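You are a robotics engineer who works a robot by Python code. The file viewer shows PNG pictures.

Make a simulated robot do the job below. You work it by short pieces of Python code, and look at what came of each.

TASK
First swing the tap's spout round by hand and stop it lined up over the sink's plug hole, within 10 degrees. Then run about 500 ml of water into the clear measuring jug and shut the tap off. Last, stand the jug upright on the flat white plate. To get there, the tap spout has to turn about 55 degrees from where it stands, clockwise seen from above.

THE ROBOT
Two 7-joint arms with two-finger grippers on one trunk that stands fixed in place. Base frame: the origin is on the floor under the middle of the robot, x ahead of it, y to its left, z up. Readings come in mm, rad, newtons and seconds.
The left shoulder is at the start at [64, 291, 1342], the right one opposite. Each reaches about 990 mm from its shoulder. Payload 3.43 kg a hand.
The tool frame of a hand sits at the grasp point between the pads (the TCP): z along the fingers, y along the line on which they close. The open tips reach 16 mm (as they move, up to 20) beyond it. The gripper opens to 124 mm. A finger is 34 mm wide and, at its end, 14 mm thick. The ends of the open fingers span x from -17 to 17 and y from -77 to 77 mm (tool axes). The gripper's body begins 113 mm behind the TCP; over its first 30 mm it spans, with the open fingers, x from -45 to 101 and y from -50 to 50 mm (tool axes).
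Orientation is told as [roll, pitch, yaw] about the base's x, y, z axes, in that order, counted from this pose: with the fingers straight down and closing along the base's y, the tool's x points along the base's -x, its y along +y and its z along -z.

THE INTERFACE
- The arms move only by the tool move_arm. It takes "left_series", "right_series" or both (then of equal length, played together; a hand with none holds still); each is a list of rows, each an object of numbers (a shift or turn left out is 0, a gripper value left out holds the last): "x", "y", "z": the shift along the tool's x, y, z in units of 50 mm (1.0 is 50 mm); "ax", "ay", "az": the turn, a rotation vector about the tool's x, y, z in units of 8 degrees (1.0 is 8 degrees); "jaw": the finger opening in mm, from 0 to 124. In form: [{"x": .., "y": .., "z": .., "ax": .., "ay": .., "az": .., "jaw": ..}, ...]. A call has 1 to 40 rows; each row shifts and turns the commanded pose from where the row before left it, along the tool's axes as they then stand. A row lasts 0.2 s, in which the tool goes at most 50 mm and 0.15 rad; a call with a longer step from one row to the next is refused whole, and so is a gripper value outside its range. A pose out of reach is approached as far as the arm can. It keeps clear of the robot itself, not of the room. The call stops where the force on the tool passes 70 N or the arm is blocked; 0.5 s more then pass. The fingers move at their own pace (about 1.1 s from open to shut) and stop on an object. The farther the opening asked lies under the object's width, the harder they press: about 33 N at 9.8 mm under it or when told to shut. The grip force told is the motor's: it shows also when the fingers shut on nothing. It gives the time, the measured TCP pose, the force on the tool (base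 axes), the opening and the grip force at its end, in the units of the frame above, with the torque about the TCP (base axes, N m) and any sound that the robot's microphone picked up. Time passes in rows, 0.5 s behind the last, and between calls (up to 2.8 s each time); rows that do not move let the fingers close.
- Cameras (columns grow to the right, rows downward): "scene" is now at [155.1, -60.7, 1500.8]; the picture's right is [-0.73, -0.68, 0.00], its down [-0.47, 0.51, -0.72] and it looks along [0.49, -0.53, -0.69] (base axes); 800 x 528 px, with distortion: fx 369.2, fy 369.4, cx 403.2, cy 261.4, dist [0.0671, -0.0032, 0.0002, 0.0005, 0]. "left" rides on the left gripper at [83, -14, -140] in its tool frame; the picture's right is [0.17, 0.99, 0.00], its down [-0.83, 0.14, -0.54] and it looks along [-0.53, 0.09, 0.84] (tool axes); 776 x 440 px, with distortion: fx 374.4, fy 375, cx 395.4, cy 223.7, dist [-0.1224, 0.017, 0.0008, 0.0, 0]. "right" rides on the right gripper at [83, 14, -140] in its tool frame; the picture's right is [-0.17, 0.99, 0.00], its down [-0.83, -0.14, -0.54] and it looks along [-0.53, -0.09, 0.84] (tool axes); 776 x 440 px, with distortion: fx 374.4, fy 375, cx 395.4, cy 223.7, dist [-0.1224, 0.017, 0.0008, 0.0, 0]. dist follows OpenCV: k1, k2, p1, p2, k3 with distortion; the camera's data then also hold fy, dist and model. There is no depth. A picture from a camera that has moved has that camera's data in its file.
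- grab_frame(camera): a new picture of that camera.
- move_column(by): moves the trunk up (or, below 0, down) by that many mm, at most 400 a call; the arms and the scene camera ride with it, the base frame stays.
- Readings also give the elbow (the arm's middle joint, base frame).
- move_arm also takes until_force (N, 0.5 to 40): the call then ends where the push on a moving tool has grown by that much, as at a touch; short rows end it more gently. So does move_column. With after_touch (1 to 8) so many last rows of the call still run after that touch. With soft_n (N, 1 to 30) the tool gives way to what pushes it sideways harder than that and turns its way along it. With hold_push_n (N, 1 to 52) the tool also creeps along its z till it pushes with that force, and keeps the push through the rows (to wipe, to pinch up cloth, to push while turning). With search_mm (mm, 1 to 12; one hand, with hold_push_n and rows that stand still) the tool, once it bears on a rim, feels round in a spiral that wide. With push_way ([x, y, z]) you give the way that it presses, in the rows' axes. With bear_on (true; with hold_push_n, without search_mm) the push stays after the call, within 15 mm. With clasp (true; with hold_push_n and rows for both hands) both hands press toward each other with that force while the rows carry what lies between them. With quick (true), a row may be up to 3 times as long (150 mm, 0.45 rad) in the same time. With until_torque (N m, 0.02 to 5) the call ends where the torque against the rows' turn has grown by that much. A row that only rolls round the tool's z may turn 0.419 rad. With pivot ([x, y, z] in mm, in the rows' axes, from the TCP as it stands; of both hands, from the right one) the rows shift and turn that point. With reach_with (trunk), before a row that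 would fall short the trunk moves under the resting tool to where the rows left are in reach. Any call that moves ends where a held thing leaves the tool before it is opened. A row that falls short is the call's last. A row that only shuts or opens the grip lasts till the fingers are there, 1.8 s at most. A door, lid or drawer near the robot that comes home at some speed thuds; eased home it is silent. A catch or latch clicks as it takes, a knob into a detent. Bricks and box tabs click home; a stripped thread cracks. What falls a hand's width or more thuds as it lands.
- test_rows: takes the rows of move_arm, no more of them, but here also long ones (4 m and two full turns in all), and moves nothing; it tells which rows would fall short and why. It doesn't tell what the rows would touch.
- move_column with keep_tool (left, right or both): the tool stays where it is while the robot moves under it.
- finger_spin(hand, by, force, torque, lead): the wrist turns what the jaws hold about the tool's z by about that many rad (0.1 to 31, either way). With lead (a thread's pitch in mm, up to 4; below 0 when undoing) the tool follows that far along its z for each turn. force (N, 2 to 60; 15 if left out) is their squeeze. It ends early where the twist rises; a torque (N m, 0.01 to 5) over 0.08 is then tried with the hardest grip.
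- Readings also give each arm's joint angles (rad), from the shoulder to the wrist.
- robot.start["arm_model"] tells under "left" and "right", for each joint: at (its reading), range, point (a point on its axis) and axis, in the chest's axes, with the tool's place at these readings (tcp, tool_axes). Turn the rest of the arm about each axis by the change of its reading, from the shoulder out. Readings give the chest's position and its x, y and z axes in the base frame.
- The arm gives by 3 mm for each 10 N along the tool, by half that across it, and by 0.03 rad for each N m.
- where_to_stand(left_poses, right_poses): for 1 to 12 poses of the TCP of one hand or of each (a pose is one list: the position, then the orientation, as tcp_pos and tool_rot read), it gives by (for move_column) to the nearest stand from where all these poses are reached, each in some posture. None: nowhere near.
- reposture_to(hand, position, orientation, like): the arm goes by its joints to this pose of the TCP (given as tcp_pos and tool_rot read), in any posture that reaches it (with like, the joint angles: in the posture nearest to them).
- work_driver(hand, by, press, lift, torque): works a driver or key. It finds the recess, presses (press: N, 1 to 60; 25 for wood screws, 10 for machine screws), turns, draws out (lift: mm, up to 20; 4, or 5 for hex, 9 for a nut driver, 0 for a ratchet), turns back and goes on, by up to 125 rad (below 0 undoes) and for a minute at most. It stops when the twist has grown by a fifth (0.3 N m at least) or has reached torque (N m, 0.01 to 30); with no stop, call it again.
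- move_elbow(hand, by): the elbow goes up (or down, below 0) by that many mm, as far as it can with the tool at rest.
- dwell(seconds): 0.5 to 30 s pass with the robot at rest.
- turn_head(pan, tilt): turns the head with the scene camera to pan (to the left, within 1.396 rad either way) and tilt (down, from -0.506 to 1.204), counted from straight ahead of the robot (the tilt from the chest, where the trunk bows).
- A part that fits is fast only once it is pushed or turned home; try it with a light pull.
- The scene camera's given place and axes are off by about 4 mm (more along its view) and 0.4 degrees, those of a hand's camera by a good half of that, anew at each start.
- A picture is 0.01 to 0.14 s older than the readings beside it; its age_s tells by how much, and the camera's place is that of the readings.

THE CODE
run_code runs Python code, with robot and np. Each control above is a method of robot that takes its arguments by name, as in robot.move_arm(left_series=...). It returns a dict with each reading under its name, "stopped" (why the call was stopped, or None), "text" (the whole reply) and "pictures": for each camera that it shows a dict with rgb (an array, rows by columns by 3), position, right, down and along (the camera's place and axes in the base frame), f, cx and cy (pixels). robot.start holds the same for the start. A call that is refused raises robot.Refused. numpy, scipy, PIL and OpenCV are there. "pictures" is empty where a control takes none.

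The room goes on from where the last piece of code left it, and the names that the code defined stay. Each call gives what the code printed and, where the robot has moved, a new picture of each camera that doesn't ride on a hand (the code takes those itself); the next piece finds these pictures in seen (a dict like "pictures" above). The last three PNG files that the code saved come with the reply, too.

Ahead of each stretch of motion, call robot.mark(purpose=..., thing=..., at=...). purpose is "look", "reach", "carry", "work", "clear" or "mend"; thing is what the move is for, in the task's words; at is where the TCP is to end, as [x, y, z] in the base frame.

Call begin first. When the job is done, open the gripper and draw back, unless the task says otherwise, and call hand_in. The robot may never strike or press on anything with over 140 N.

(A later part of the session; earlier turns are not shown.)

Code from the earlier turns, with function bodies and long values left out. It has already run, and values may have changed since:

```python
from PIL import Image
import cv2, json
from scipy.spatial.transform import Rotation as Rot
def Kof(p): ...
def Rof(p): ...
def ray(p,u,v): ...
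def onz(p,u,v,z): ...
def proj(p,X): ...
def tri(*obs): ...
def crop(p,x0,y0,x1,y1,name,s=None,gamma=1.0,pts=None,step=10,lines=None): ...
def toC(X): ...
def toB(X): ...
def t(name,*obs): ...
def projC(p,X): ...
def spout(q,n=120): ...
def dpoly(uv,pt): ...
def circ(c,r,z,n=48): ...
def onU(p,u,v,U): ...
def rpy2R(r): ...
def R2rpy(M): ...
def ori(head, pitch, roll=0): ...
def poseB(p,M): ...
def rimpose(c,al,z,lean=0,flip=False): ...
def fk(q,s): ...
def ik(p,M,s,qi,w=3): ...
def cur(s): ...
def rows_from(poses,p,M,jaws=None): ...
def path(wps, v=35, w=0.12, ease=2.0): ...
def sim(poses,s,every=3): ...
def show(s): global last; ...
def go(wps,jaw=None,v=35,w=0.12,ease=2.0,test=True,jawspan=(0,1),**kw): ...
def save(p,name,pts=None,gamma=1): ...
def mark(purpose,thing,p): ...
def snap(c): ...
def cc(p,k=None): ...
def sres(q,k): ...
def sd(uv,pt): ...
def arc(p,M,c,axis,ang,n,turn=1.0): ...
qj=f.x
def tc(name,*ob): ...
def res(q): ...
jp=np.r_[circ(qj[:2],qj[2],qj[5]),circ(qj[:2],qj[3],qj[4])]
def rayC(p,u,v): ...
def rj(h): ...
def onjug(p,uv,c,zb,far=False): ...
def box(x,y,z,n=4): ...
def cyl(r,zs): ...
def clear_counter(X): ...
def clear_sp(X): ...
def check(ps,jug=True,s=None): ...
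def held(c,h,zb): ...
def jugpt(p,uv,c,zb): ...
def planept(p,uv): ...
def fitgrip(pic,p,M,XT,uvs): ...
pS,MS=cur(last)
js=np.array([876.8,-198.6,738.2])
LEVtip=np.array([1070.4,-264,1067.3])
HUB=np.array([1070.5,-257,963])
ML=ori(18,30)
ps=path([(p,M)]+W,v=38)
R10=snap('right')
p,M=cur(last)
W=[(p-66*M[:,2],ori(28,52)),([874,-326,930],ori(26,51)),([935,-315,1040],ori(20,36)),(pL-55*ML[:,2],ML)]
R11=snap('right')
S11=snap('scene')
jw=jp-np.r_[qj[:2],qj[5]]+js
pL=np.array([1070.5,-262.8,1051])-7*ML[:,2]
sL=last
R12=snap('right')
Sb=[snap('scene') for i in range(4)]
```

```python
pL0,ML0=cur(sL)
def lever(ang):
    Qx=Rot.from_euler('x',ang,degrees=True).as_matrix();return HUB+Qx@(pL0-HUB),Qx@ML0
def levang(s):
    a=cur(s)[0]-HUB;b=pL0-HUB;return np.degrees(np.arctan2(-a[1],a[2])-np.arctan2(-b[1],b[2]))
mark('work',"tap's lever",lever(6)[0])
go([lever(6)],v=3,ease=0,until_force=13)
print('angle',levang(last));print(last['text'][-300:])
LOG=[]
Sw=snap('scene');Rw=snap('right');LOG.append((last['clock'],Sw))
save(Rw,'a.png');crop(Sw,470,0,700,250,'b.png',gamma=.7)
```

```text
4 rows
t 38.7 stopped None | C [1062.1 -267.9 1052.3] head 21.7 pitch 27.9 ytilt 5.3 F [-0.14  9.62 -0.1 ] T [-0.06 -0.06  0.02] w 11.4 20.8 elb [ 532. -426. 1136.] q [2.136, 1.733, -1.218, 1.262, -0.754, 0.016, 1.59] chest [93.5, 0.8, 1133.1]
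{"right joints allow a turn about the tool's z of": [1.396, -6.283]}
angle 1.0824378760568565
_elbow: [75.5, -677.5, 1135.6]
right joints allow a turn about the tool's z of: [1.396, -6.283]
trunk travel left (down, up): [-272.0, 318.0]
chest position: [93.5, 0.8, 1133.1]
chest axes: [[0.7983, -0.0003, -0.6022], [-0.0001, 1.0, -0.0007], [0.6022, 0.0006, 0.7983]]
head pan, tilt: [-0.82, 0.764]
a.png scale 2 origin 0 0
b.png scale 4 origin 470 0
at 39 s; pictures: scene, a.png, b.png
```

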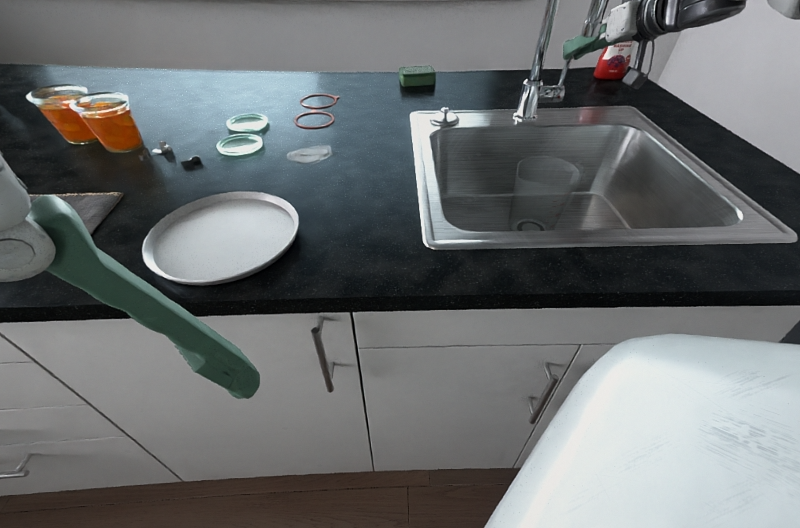

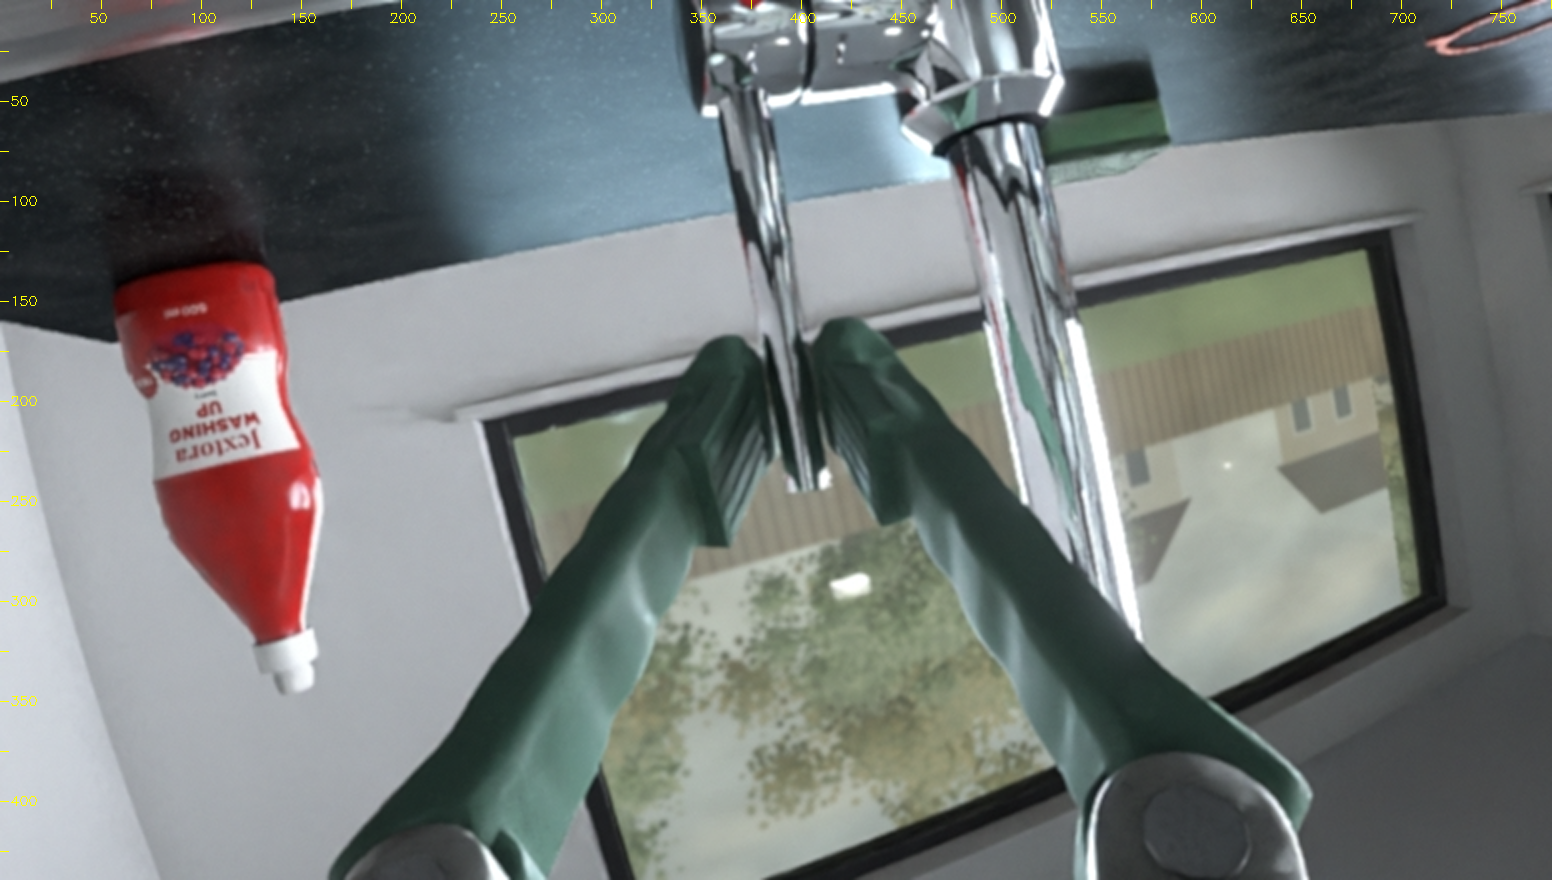

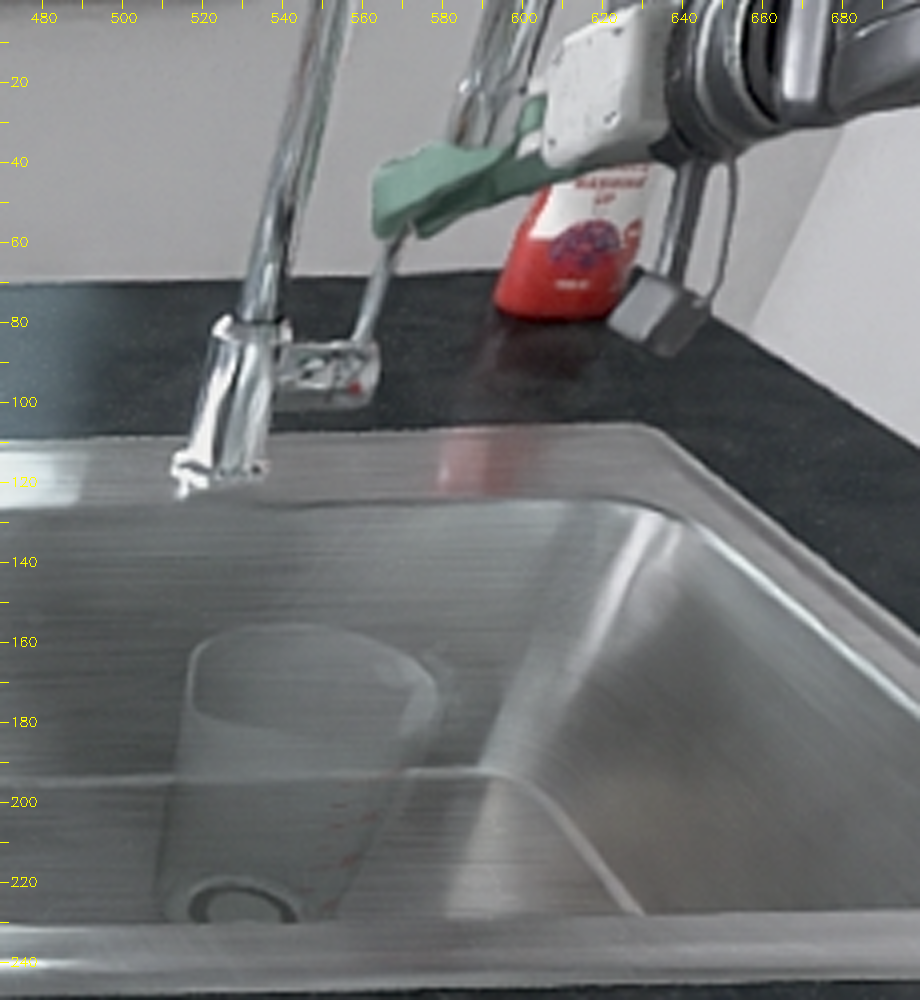

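```python
def lever2(ang,out=0.6):
    Qx=(Rot.from_euler('y',-ang,degrees=True)*Rot.from_euler('x',out,degrees=True)).as_matrix();return HUB+Qx@(pL0-HUB),Qx@ML0
def levang2(s):
    a=cur(s)[0]-HUB;b=pL0-HUB;return np.degrees(np.arctan2(-a[0],a[2])-np.arctan2(-b[0],b[2]))
ps=[lever(3),lever2(0),lever2(2),lever2(4),lever2(6),lever2(8)]
mark('work',"tap's lever",ps[-1][0])
show(robot.move_arm(right_series=rows_from(ps,*lever(6)),until_force=14));cmd=ps[-1]
print('angle',levang2(last),levang(last))
Sw=snap('scene');Rw=snap('right');LOG.append((last['clock'],Sw))
save(Rw,'a.png');crop(Sw,470,0,700,250,'b.png',gamma=.7)
```

```text
t 40.4 stopped None | C [1053.4 -267.4 1052.1] head 17.4 pitch 22.1 ytilt -1.7 F [ 6.86 -0.49  0.1 ] T [ 0.05 -0.01  0.  ] w 11.4 21.8 elb [ 502. -447. 1136.] q [2.108, 1.826, -1.328, 1.449, -0.525, -0.094, 1.588] chest [92.0, 0.0, 1133.7]
{"right joints allow a turn about the tool's z of": [1.571, -6.283]}
angle 5.982778322383239 0.8288521851179366
a.png scale 2 origin 0 0
b.png scale 4 origin 470 0
at 41 s; pictures: scene, a.png, b.png
```

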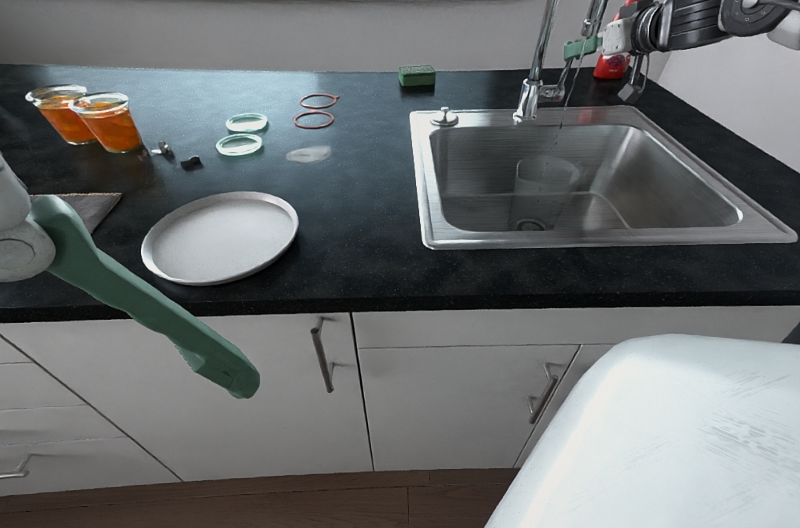

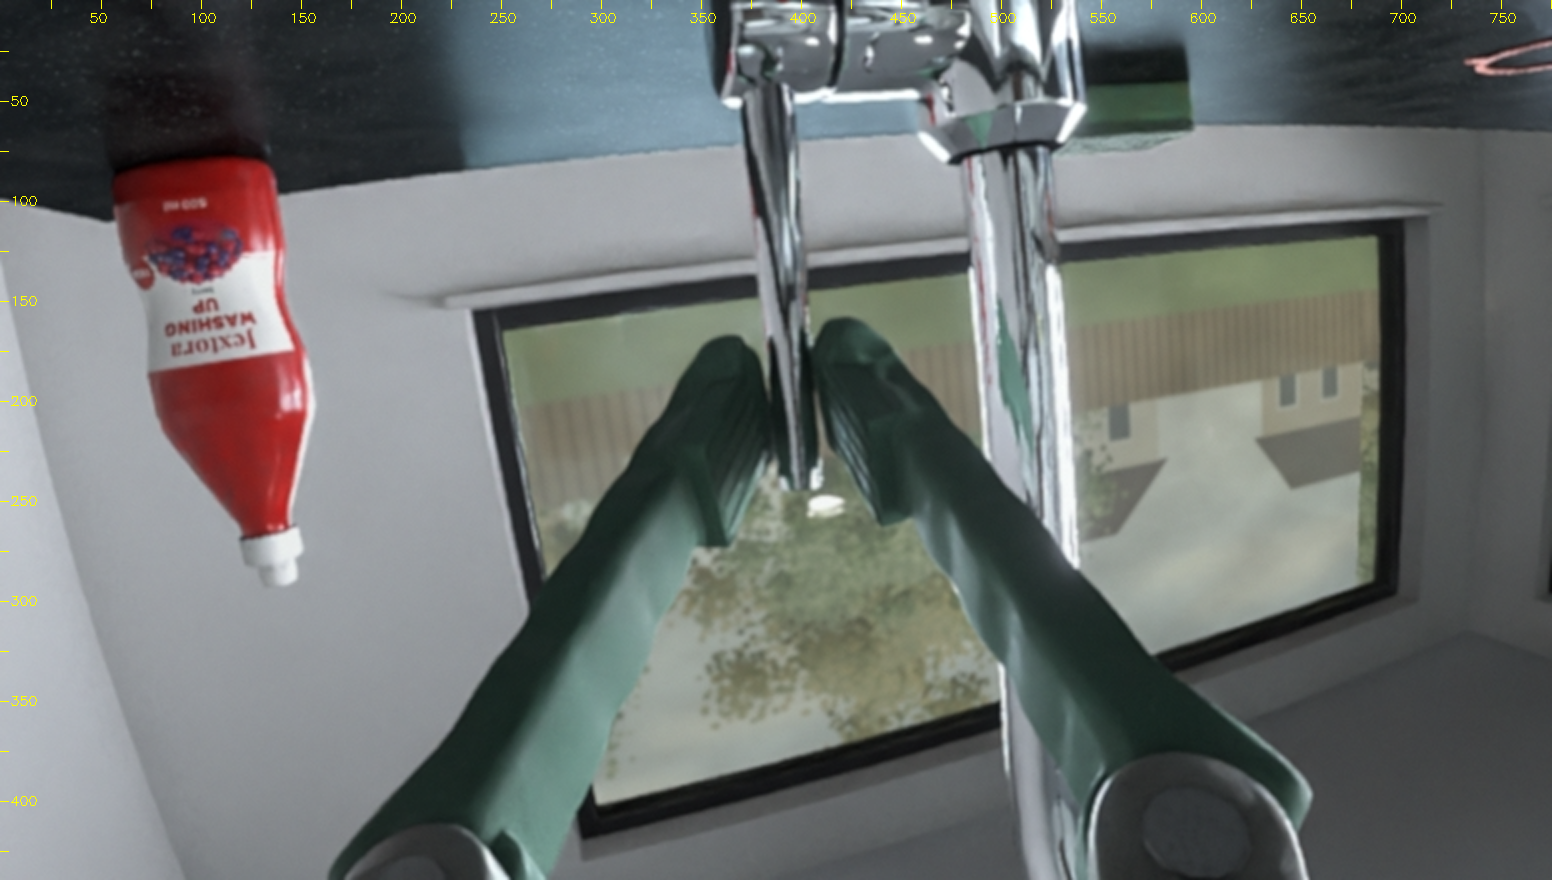

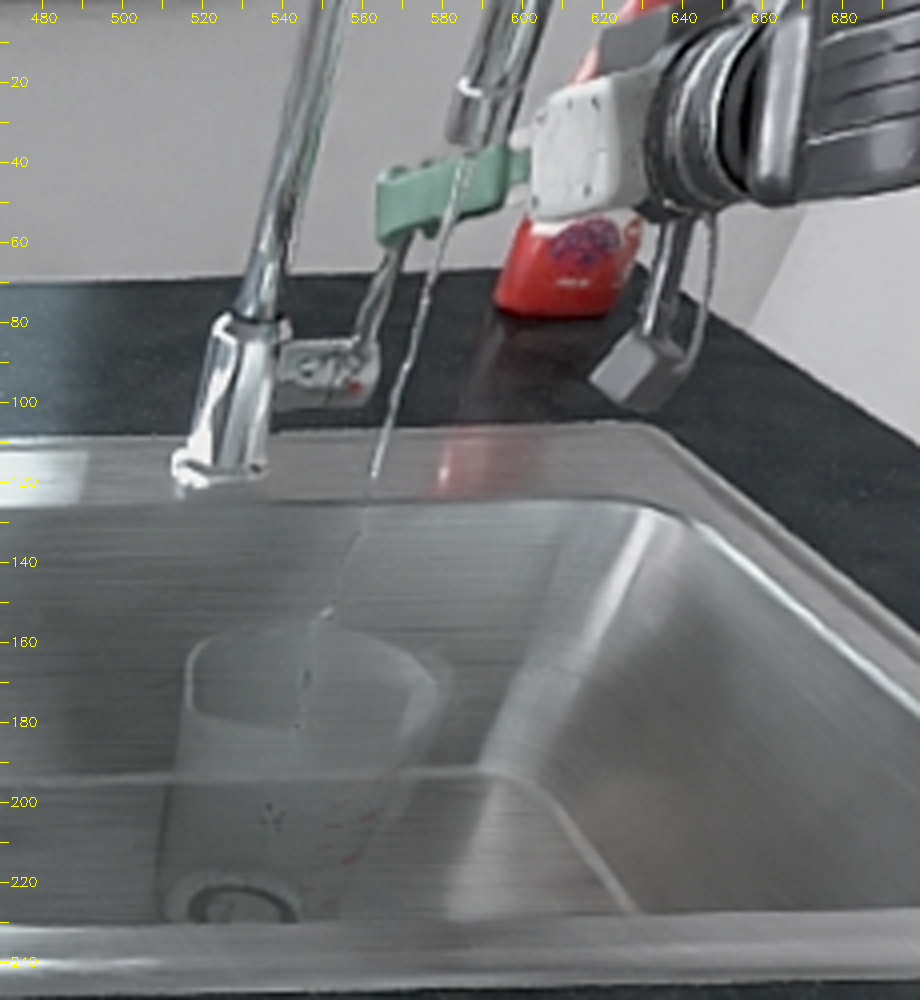

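```python
MLs=np.array([0,125,250,375,500,625,750,875,1000]);HS=np.array([3,19.8,36.1,51.8,67.2,81.5,95.7,109.1,122.5])
def lev(ml,n=40):
    h=np.interp(ml,MLs,HS);return circ(js[:2],rj(h)-2,js[2]+h,n)
def panel(pics,name,mls=(),box=(500,175,580,235),s=9,lo=35,hi=110):
    ims=[]
    for k,p in enumerate(pics):
        x0,y0,x1,y1=box;im=np.clip((p['rgb'][y0:y1,x0:x1].astype(float)-lo)/(hi-lo)*255,0,255).astype(np.uint8)
        im=np.ascontiguousarray(cv2.resize(im,None,fx=s,fy=s,interpolation=cv2.INTER_CUBIC))
        for ml in (mls[k] if mls else ()):
            for u,v in projC(cc(p),lev(ml)): cv2.circle(im,(int((u-x0+.5)*s),int((v-y0+.5)*s)),1,(255,0,255) if ml!=500 else (255,255,0),-1)
        ims.append(im)
    if len(ims)%2: ims.append(ims[0]*0)
    Image.fromarray(np.concatenate([np.concatenate(ims[i:i+2],1) for i in range(0,len(ims),2)],0)).save(name)
Sa=snap('scene')
s=robot.dwell(seconds=3);show(s);Sw=snap('scene');LOG.append((s['clock']-3,Sa));LOG.append((s['clock'],Sw))
panel([x[1] for x in LOG[-4:]],'a.png',mls=[(125,250,500),(),(),()]);crop(Sw,470,0,700,250,'b.png',gamma=.7)
```

```text
t 46.6 stopped None | C [1053.  -267.4 1052.1] head 17.4 pitch 22.1 ytilt -1.7 F [ 5.09 -0.28 -0.5 ] T [ 0.06 -0.01 -0.06] w 11.4 21.5 elb [ 502. -445. 1136.] q [2.108, 1.826, -1.33, 1.45, -0.525, -0.096, 1.59] chest [91.9, 0.0, 1133.8]
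{'left_mean force': [0.06, -0.11, 0.12], 'right_mean force': [3.19, -3.95, 0.04]}
b.png scale 4 origin 470 0
at 47 s; pictures: scene, a.png, b.png
```

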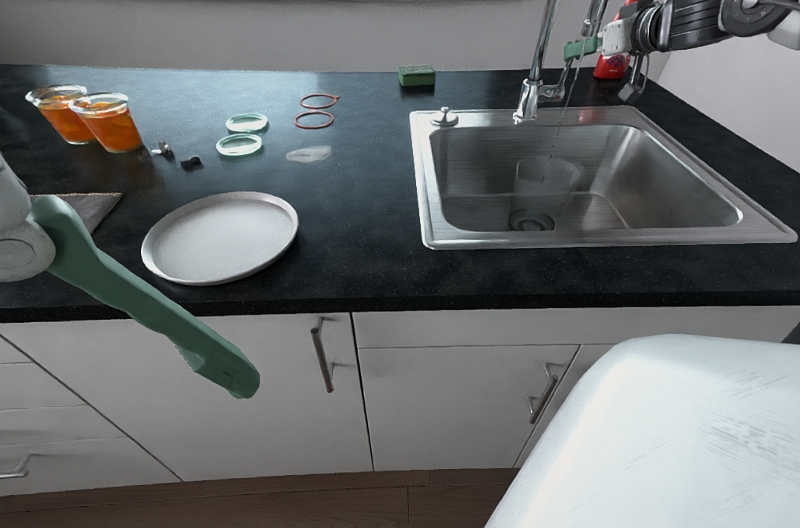

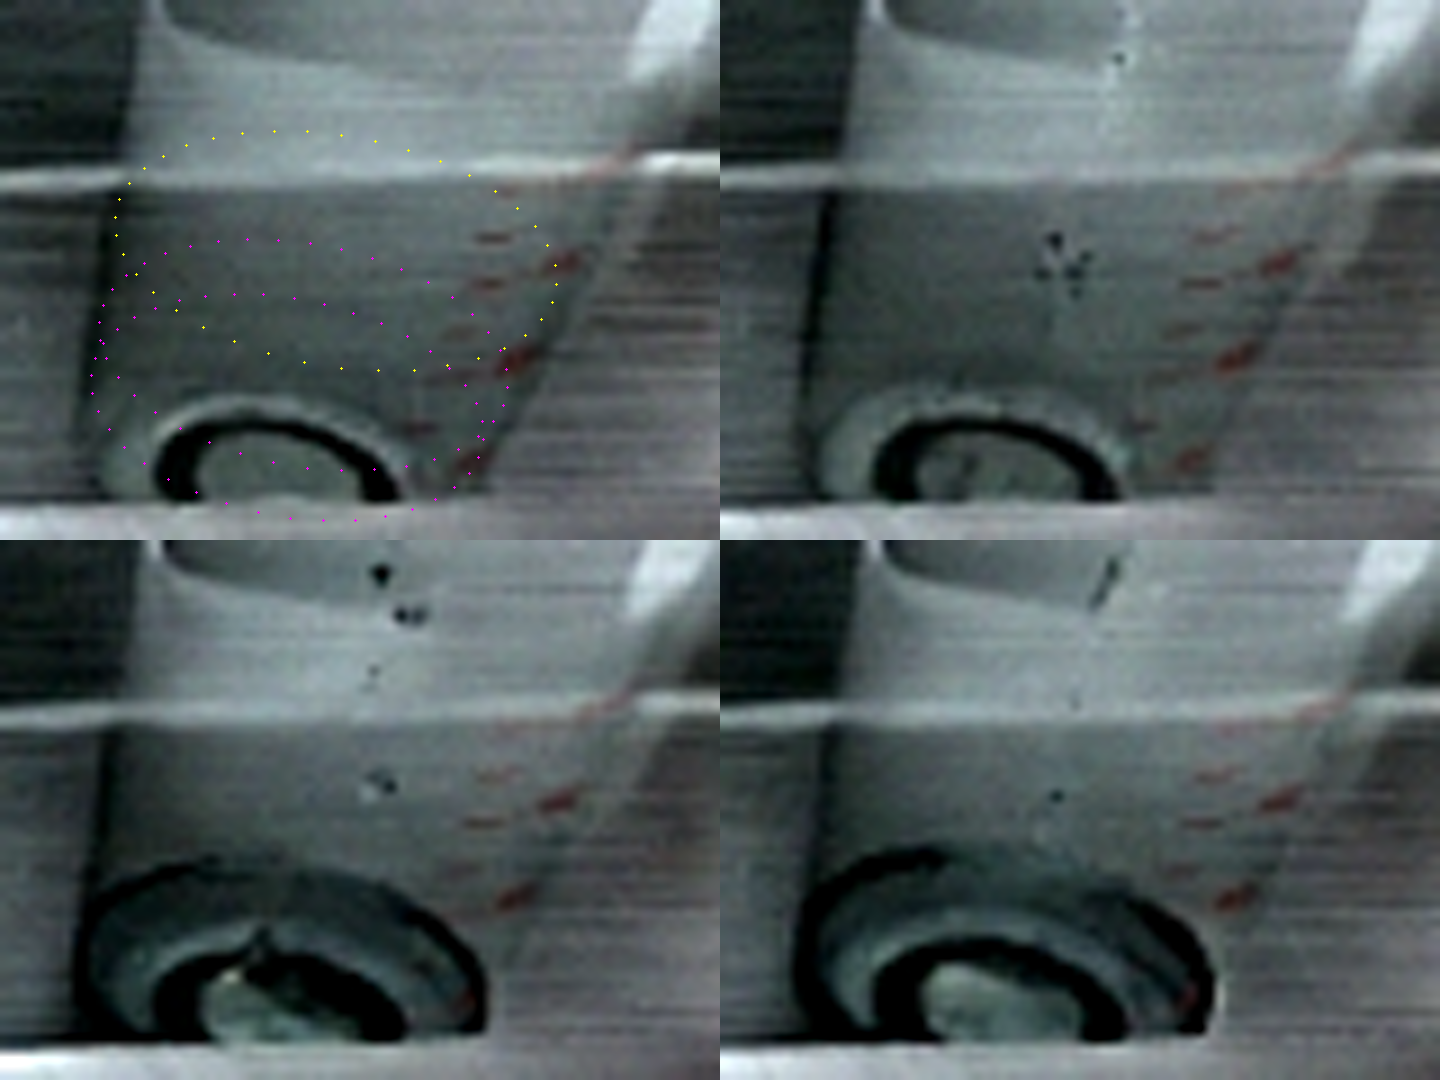

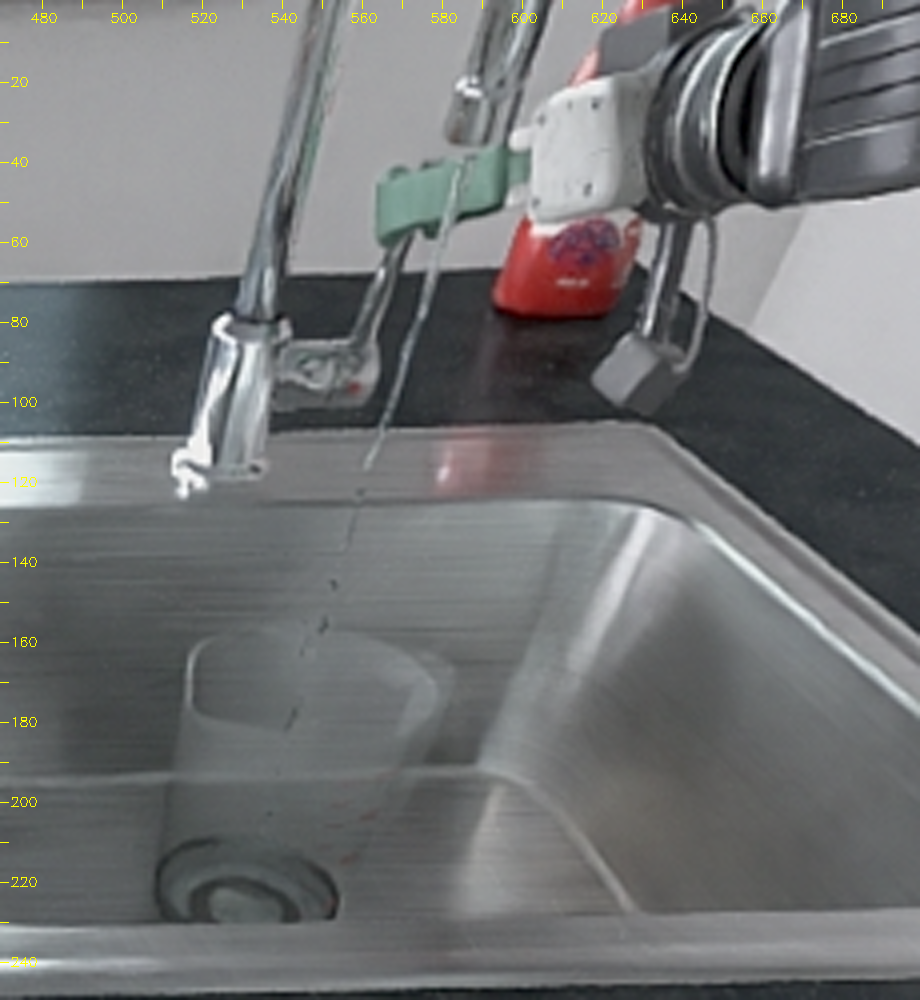

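```python
for i in range(4):
    s=robot.dwell(seconds=2.5);LOG.append((s['clock'],snap('scene')));print(s['clock'],levang2(s))
last=s
panel([x[1] for x in LOG[-4:]],'a.png',mls=[(250,500)]*4,lo=20,hi=110)
```

```text
52.2 6.420766861703373
54.9 5.645094497774087
57.6 5.733488060795033
60.2 5.821830684293806
at 60 s; pictures: scene, a.png
```

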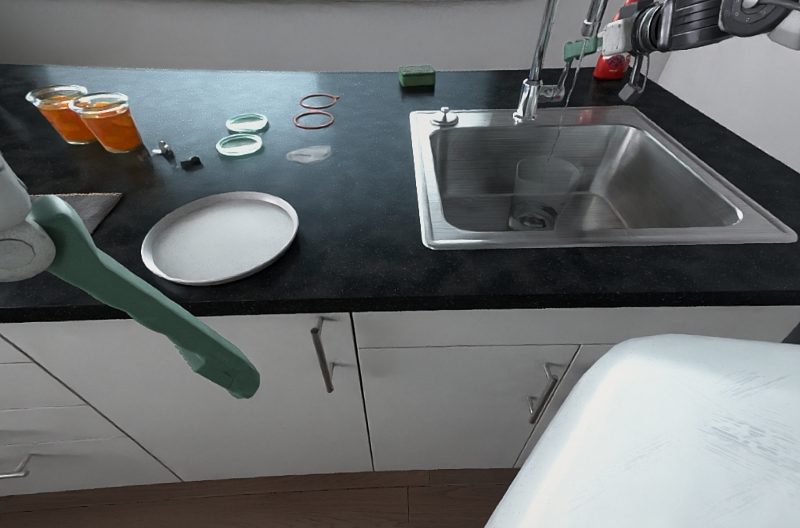

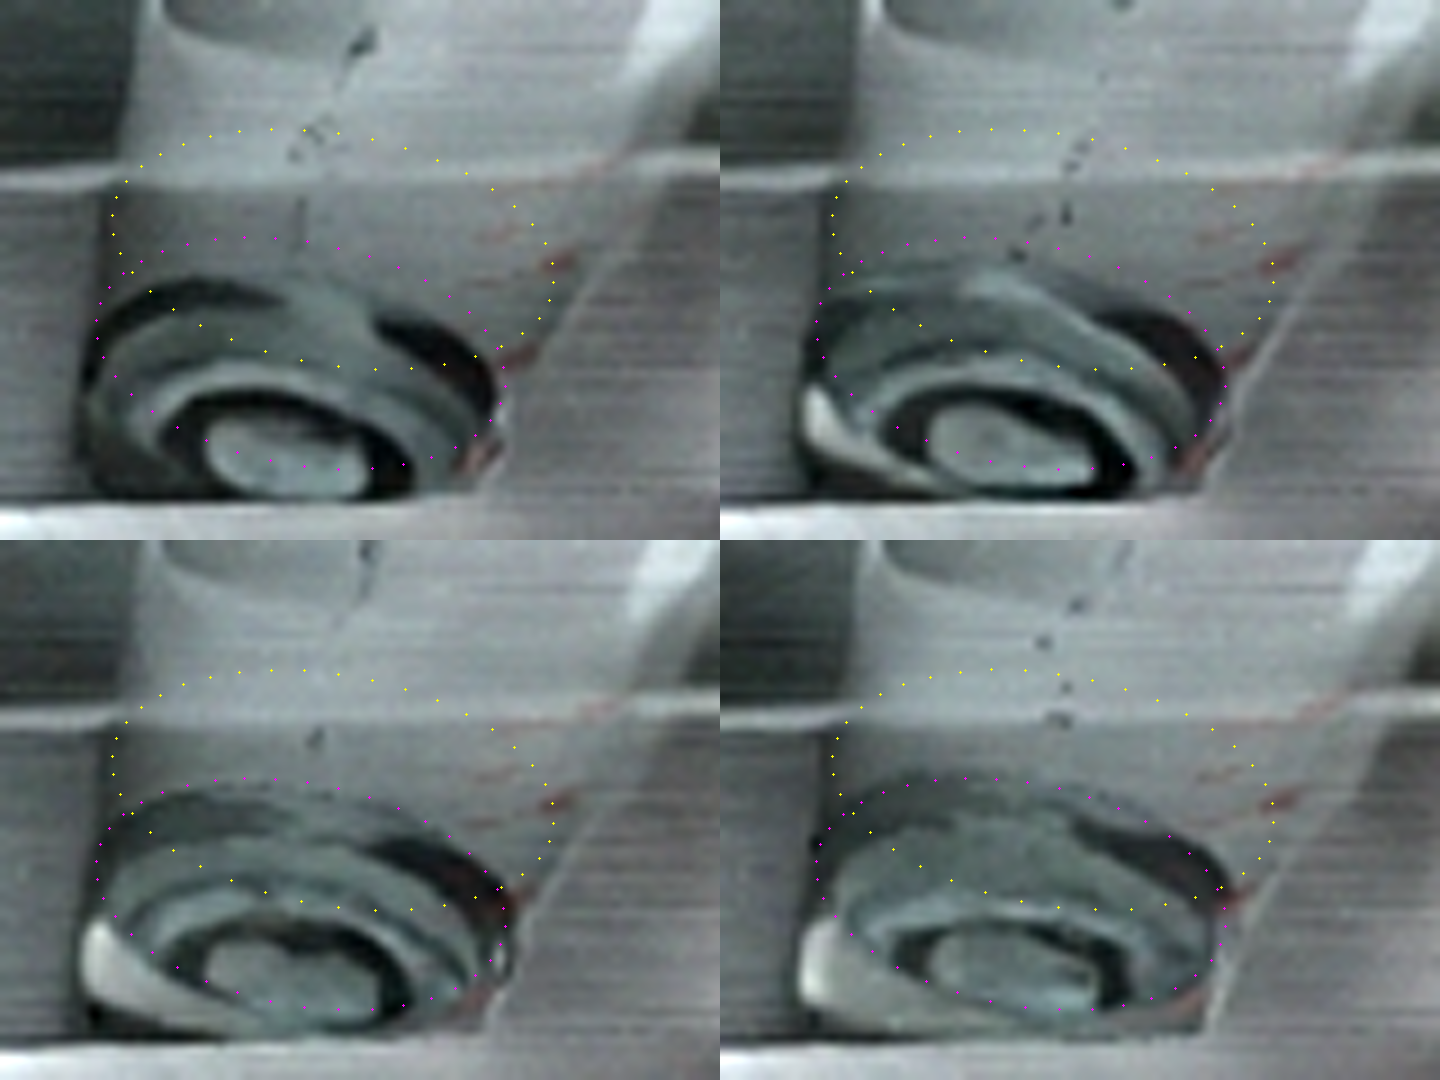

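```python
def lev(ml,n=40):
    h=np.interp(ml,MLs,HS);return circ(js[:2],rj(h),js[2]+h,n)
for i in range(4):
    s=robot.dwell(seconds=2);LOG.append((s['clock'],snap('scene')));print(s['clock'],levang2(s),LOG[-1][1]['age_s'])
last=s
panel([x[1] for x in LOG[-4:]],'a.png',mls=[(375,)]*4,lo=25,hi=115)
panel([x[1] for x in LOG[-4:]],'b.png',lo=25,hi=115)
```

```text
65.3 5.910121992611124 0.12
67.5 5.998361611498671 0.102
69.7 5.998361611498671 0.108
71.8 6.086549168126976 0.113
at 72 s; pictures: scene, a.png, b.png
```

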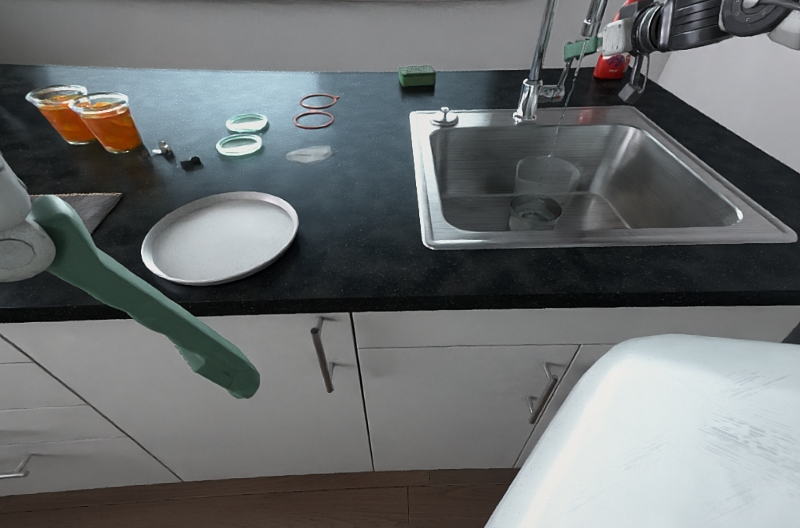

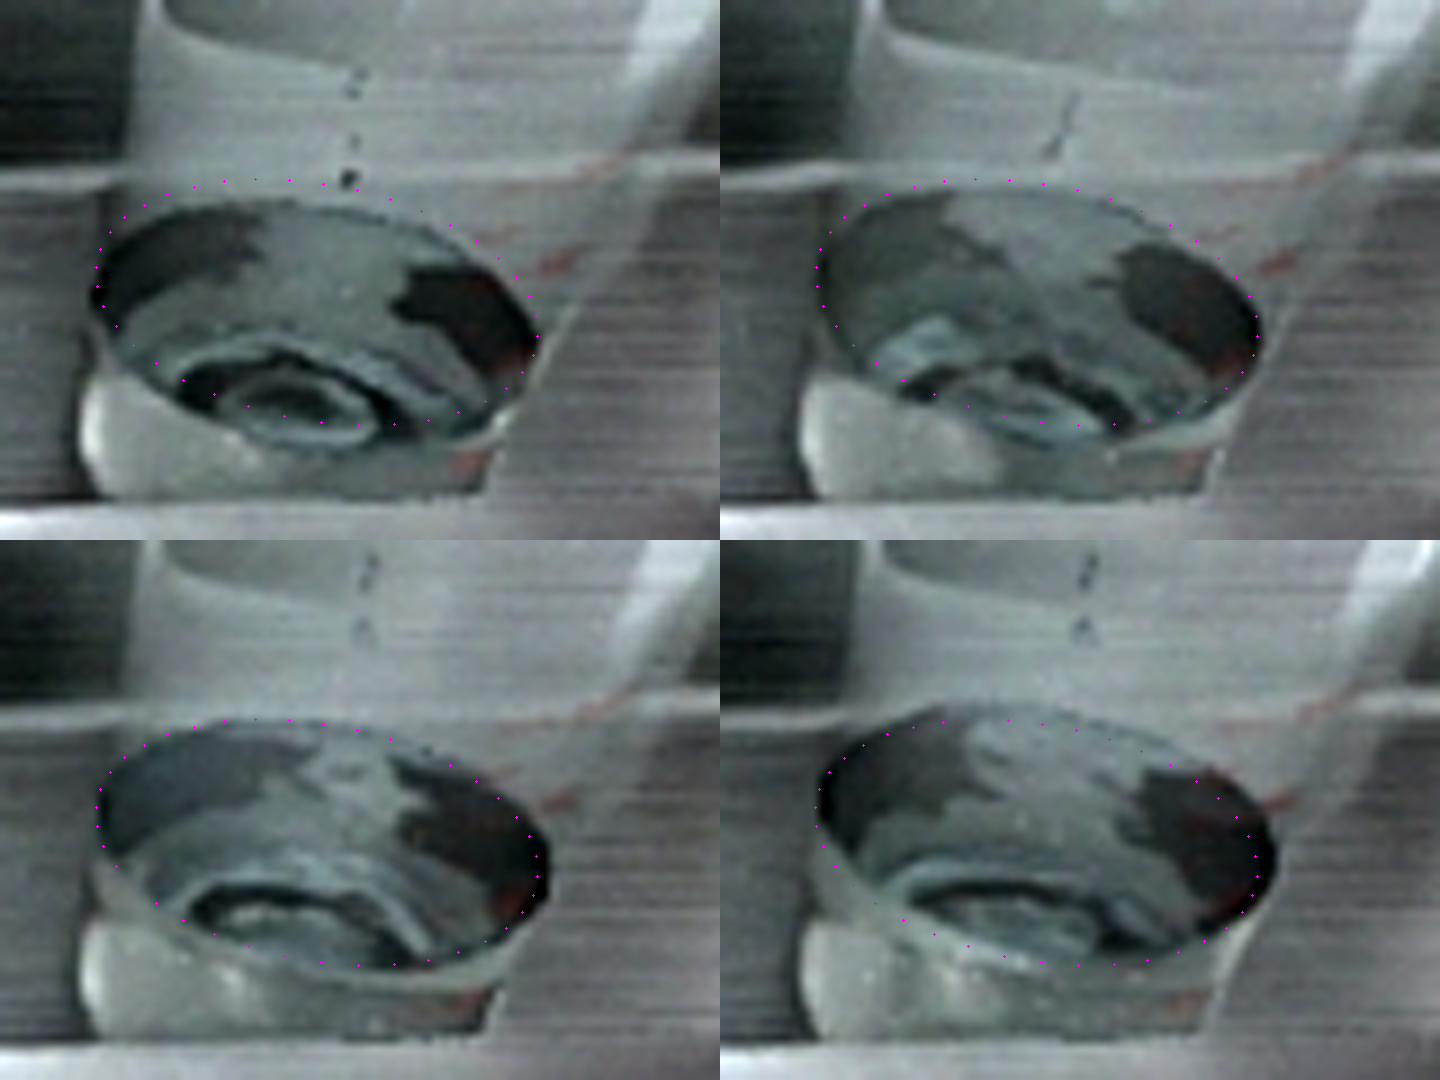

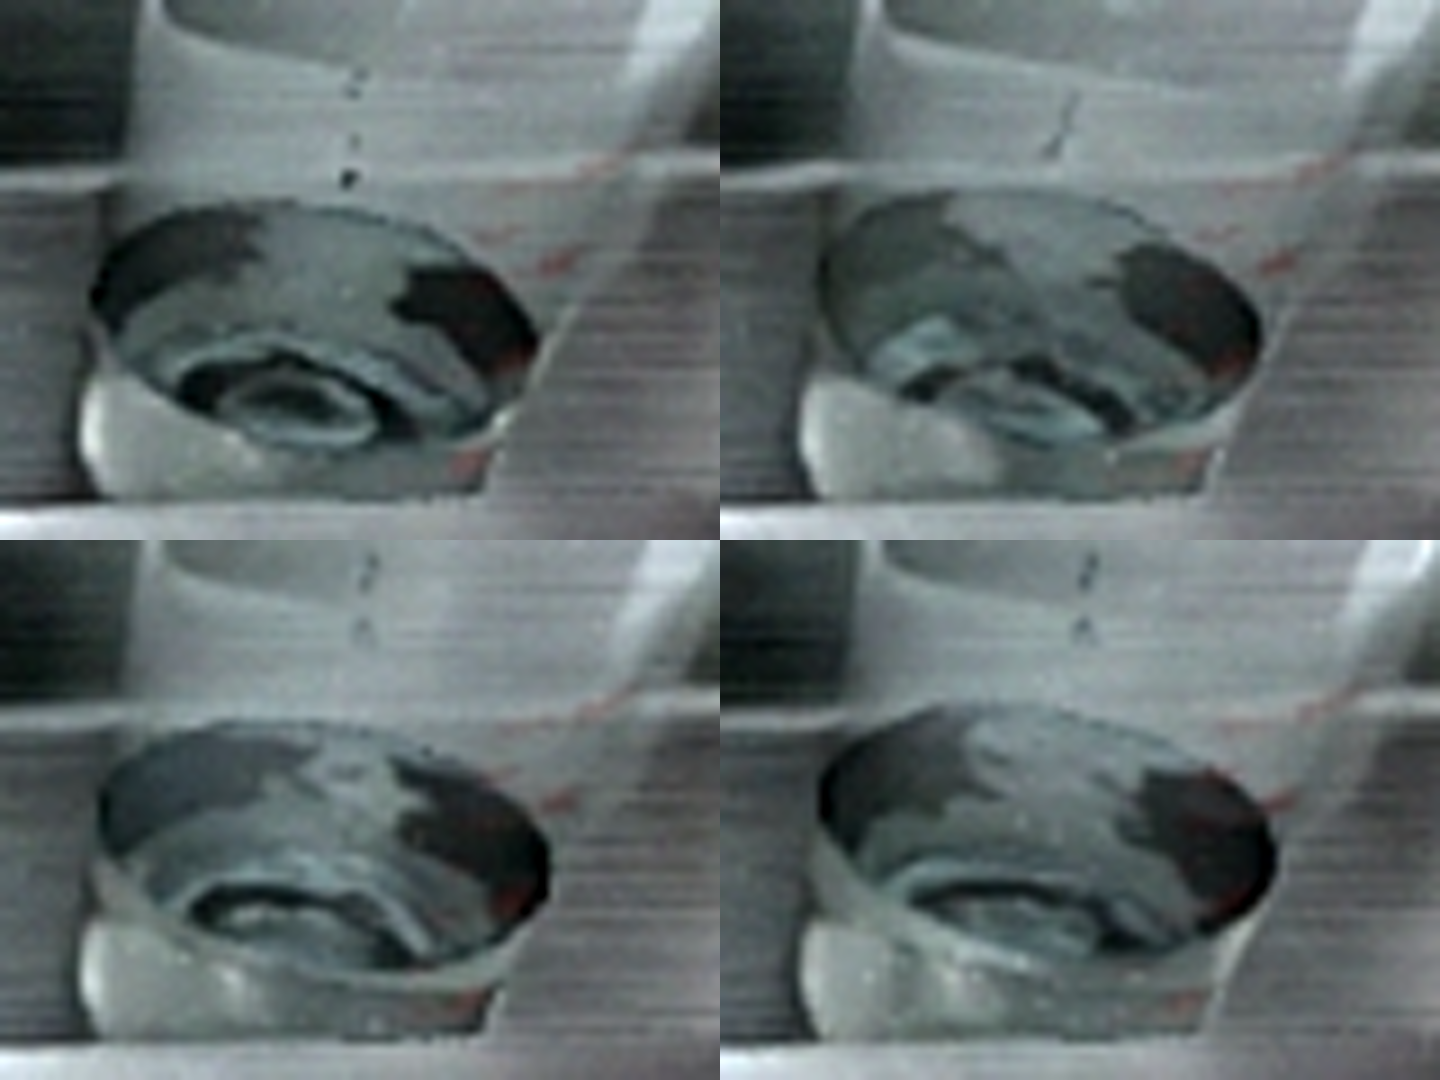

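```python
s=robot.dwell(seconds=1.5);LOG.append((s['clock'],snap('scene')));print(s['clock'])
rest=78.15-s['clock']-0.1
if rest>=0.5: s=robot.dwell(seconds=float(rest));print(s['clock'])
ps=[lever2(5),lever2(2),lever2(-1),lever2(-3.3)]
mark('work',"tap's lever",lever2(0)[0])
show(robot.move_arm(right_series=rows_from(ps,*cmd),until_force=22));cmd=ps[-1]
print('angle',levang2(last),levang(last))
show(robot.dwell(seconds=0.8));print('angle',levang2(last))
Sw=snap('scene');Rw=snap('right');LOG.append((last['clock'],Sw))
save(Rw,'a.png',pts=projC(cc(Rw),np.linspace([1070.5,-260,980],LEVtip,8)));crop(Sw,470,0,700,250,'b.png',gamma=.7)
panel([LOG[-2][1],Sw,LOG[-2][1],Sw],'c.png',mls=[(500,),(500,),(),()],lo=25,hi=115)
```

```text
76.4
78.2
t 79.6 stopped None | C [1062.9 -266.6 1055.3] head 19.7 pitch 33.3 ytilt 1.7 F [-13.01  -0.71   1.3 ] T [-0.01  0.13 -0.01] w 11.4 20.7 elb [ 553. -408. 1135.] q [2.119, 1.656, -1.079, 1.18, -0.949, -0.073, 1.489] chest [91.0, 0.7, 1133.3]
{"right joints allow a turn about the tool's z of": [1.571, -4.538]}
angle -0.11510941803577361 0.12222010356843632
t 80.4 stopped None | C [1062.9 -266.6 1055.3] head 19.7 pitch 33.3 ytilt 1.7 F [-13.36  -2.33  -0.1 ] T [0.02 0.15 0.04] w 11.4 20.9 elb [ 553. -408. 1135.] q [2.119, 1.656, -1.079, 1.18, -0.949, -0.072, 1.487] chest [91.2, 0.8, 1133.3]
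{'left_mean force': [0.23, 0.12, 0.0], 'right_mean force': [-10.73, 8.29, -0.08]}
angle -0.11510941803577361
a.png scale 2 origin 0 0
b.png scale 4 origin 470 0
at 80 s; pictures: scene, a.png, b.png, c.png
```

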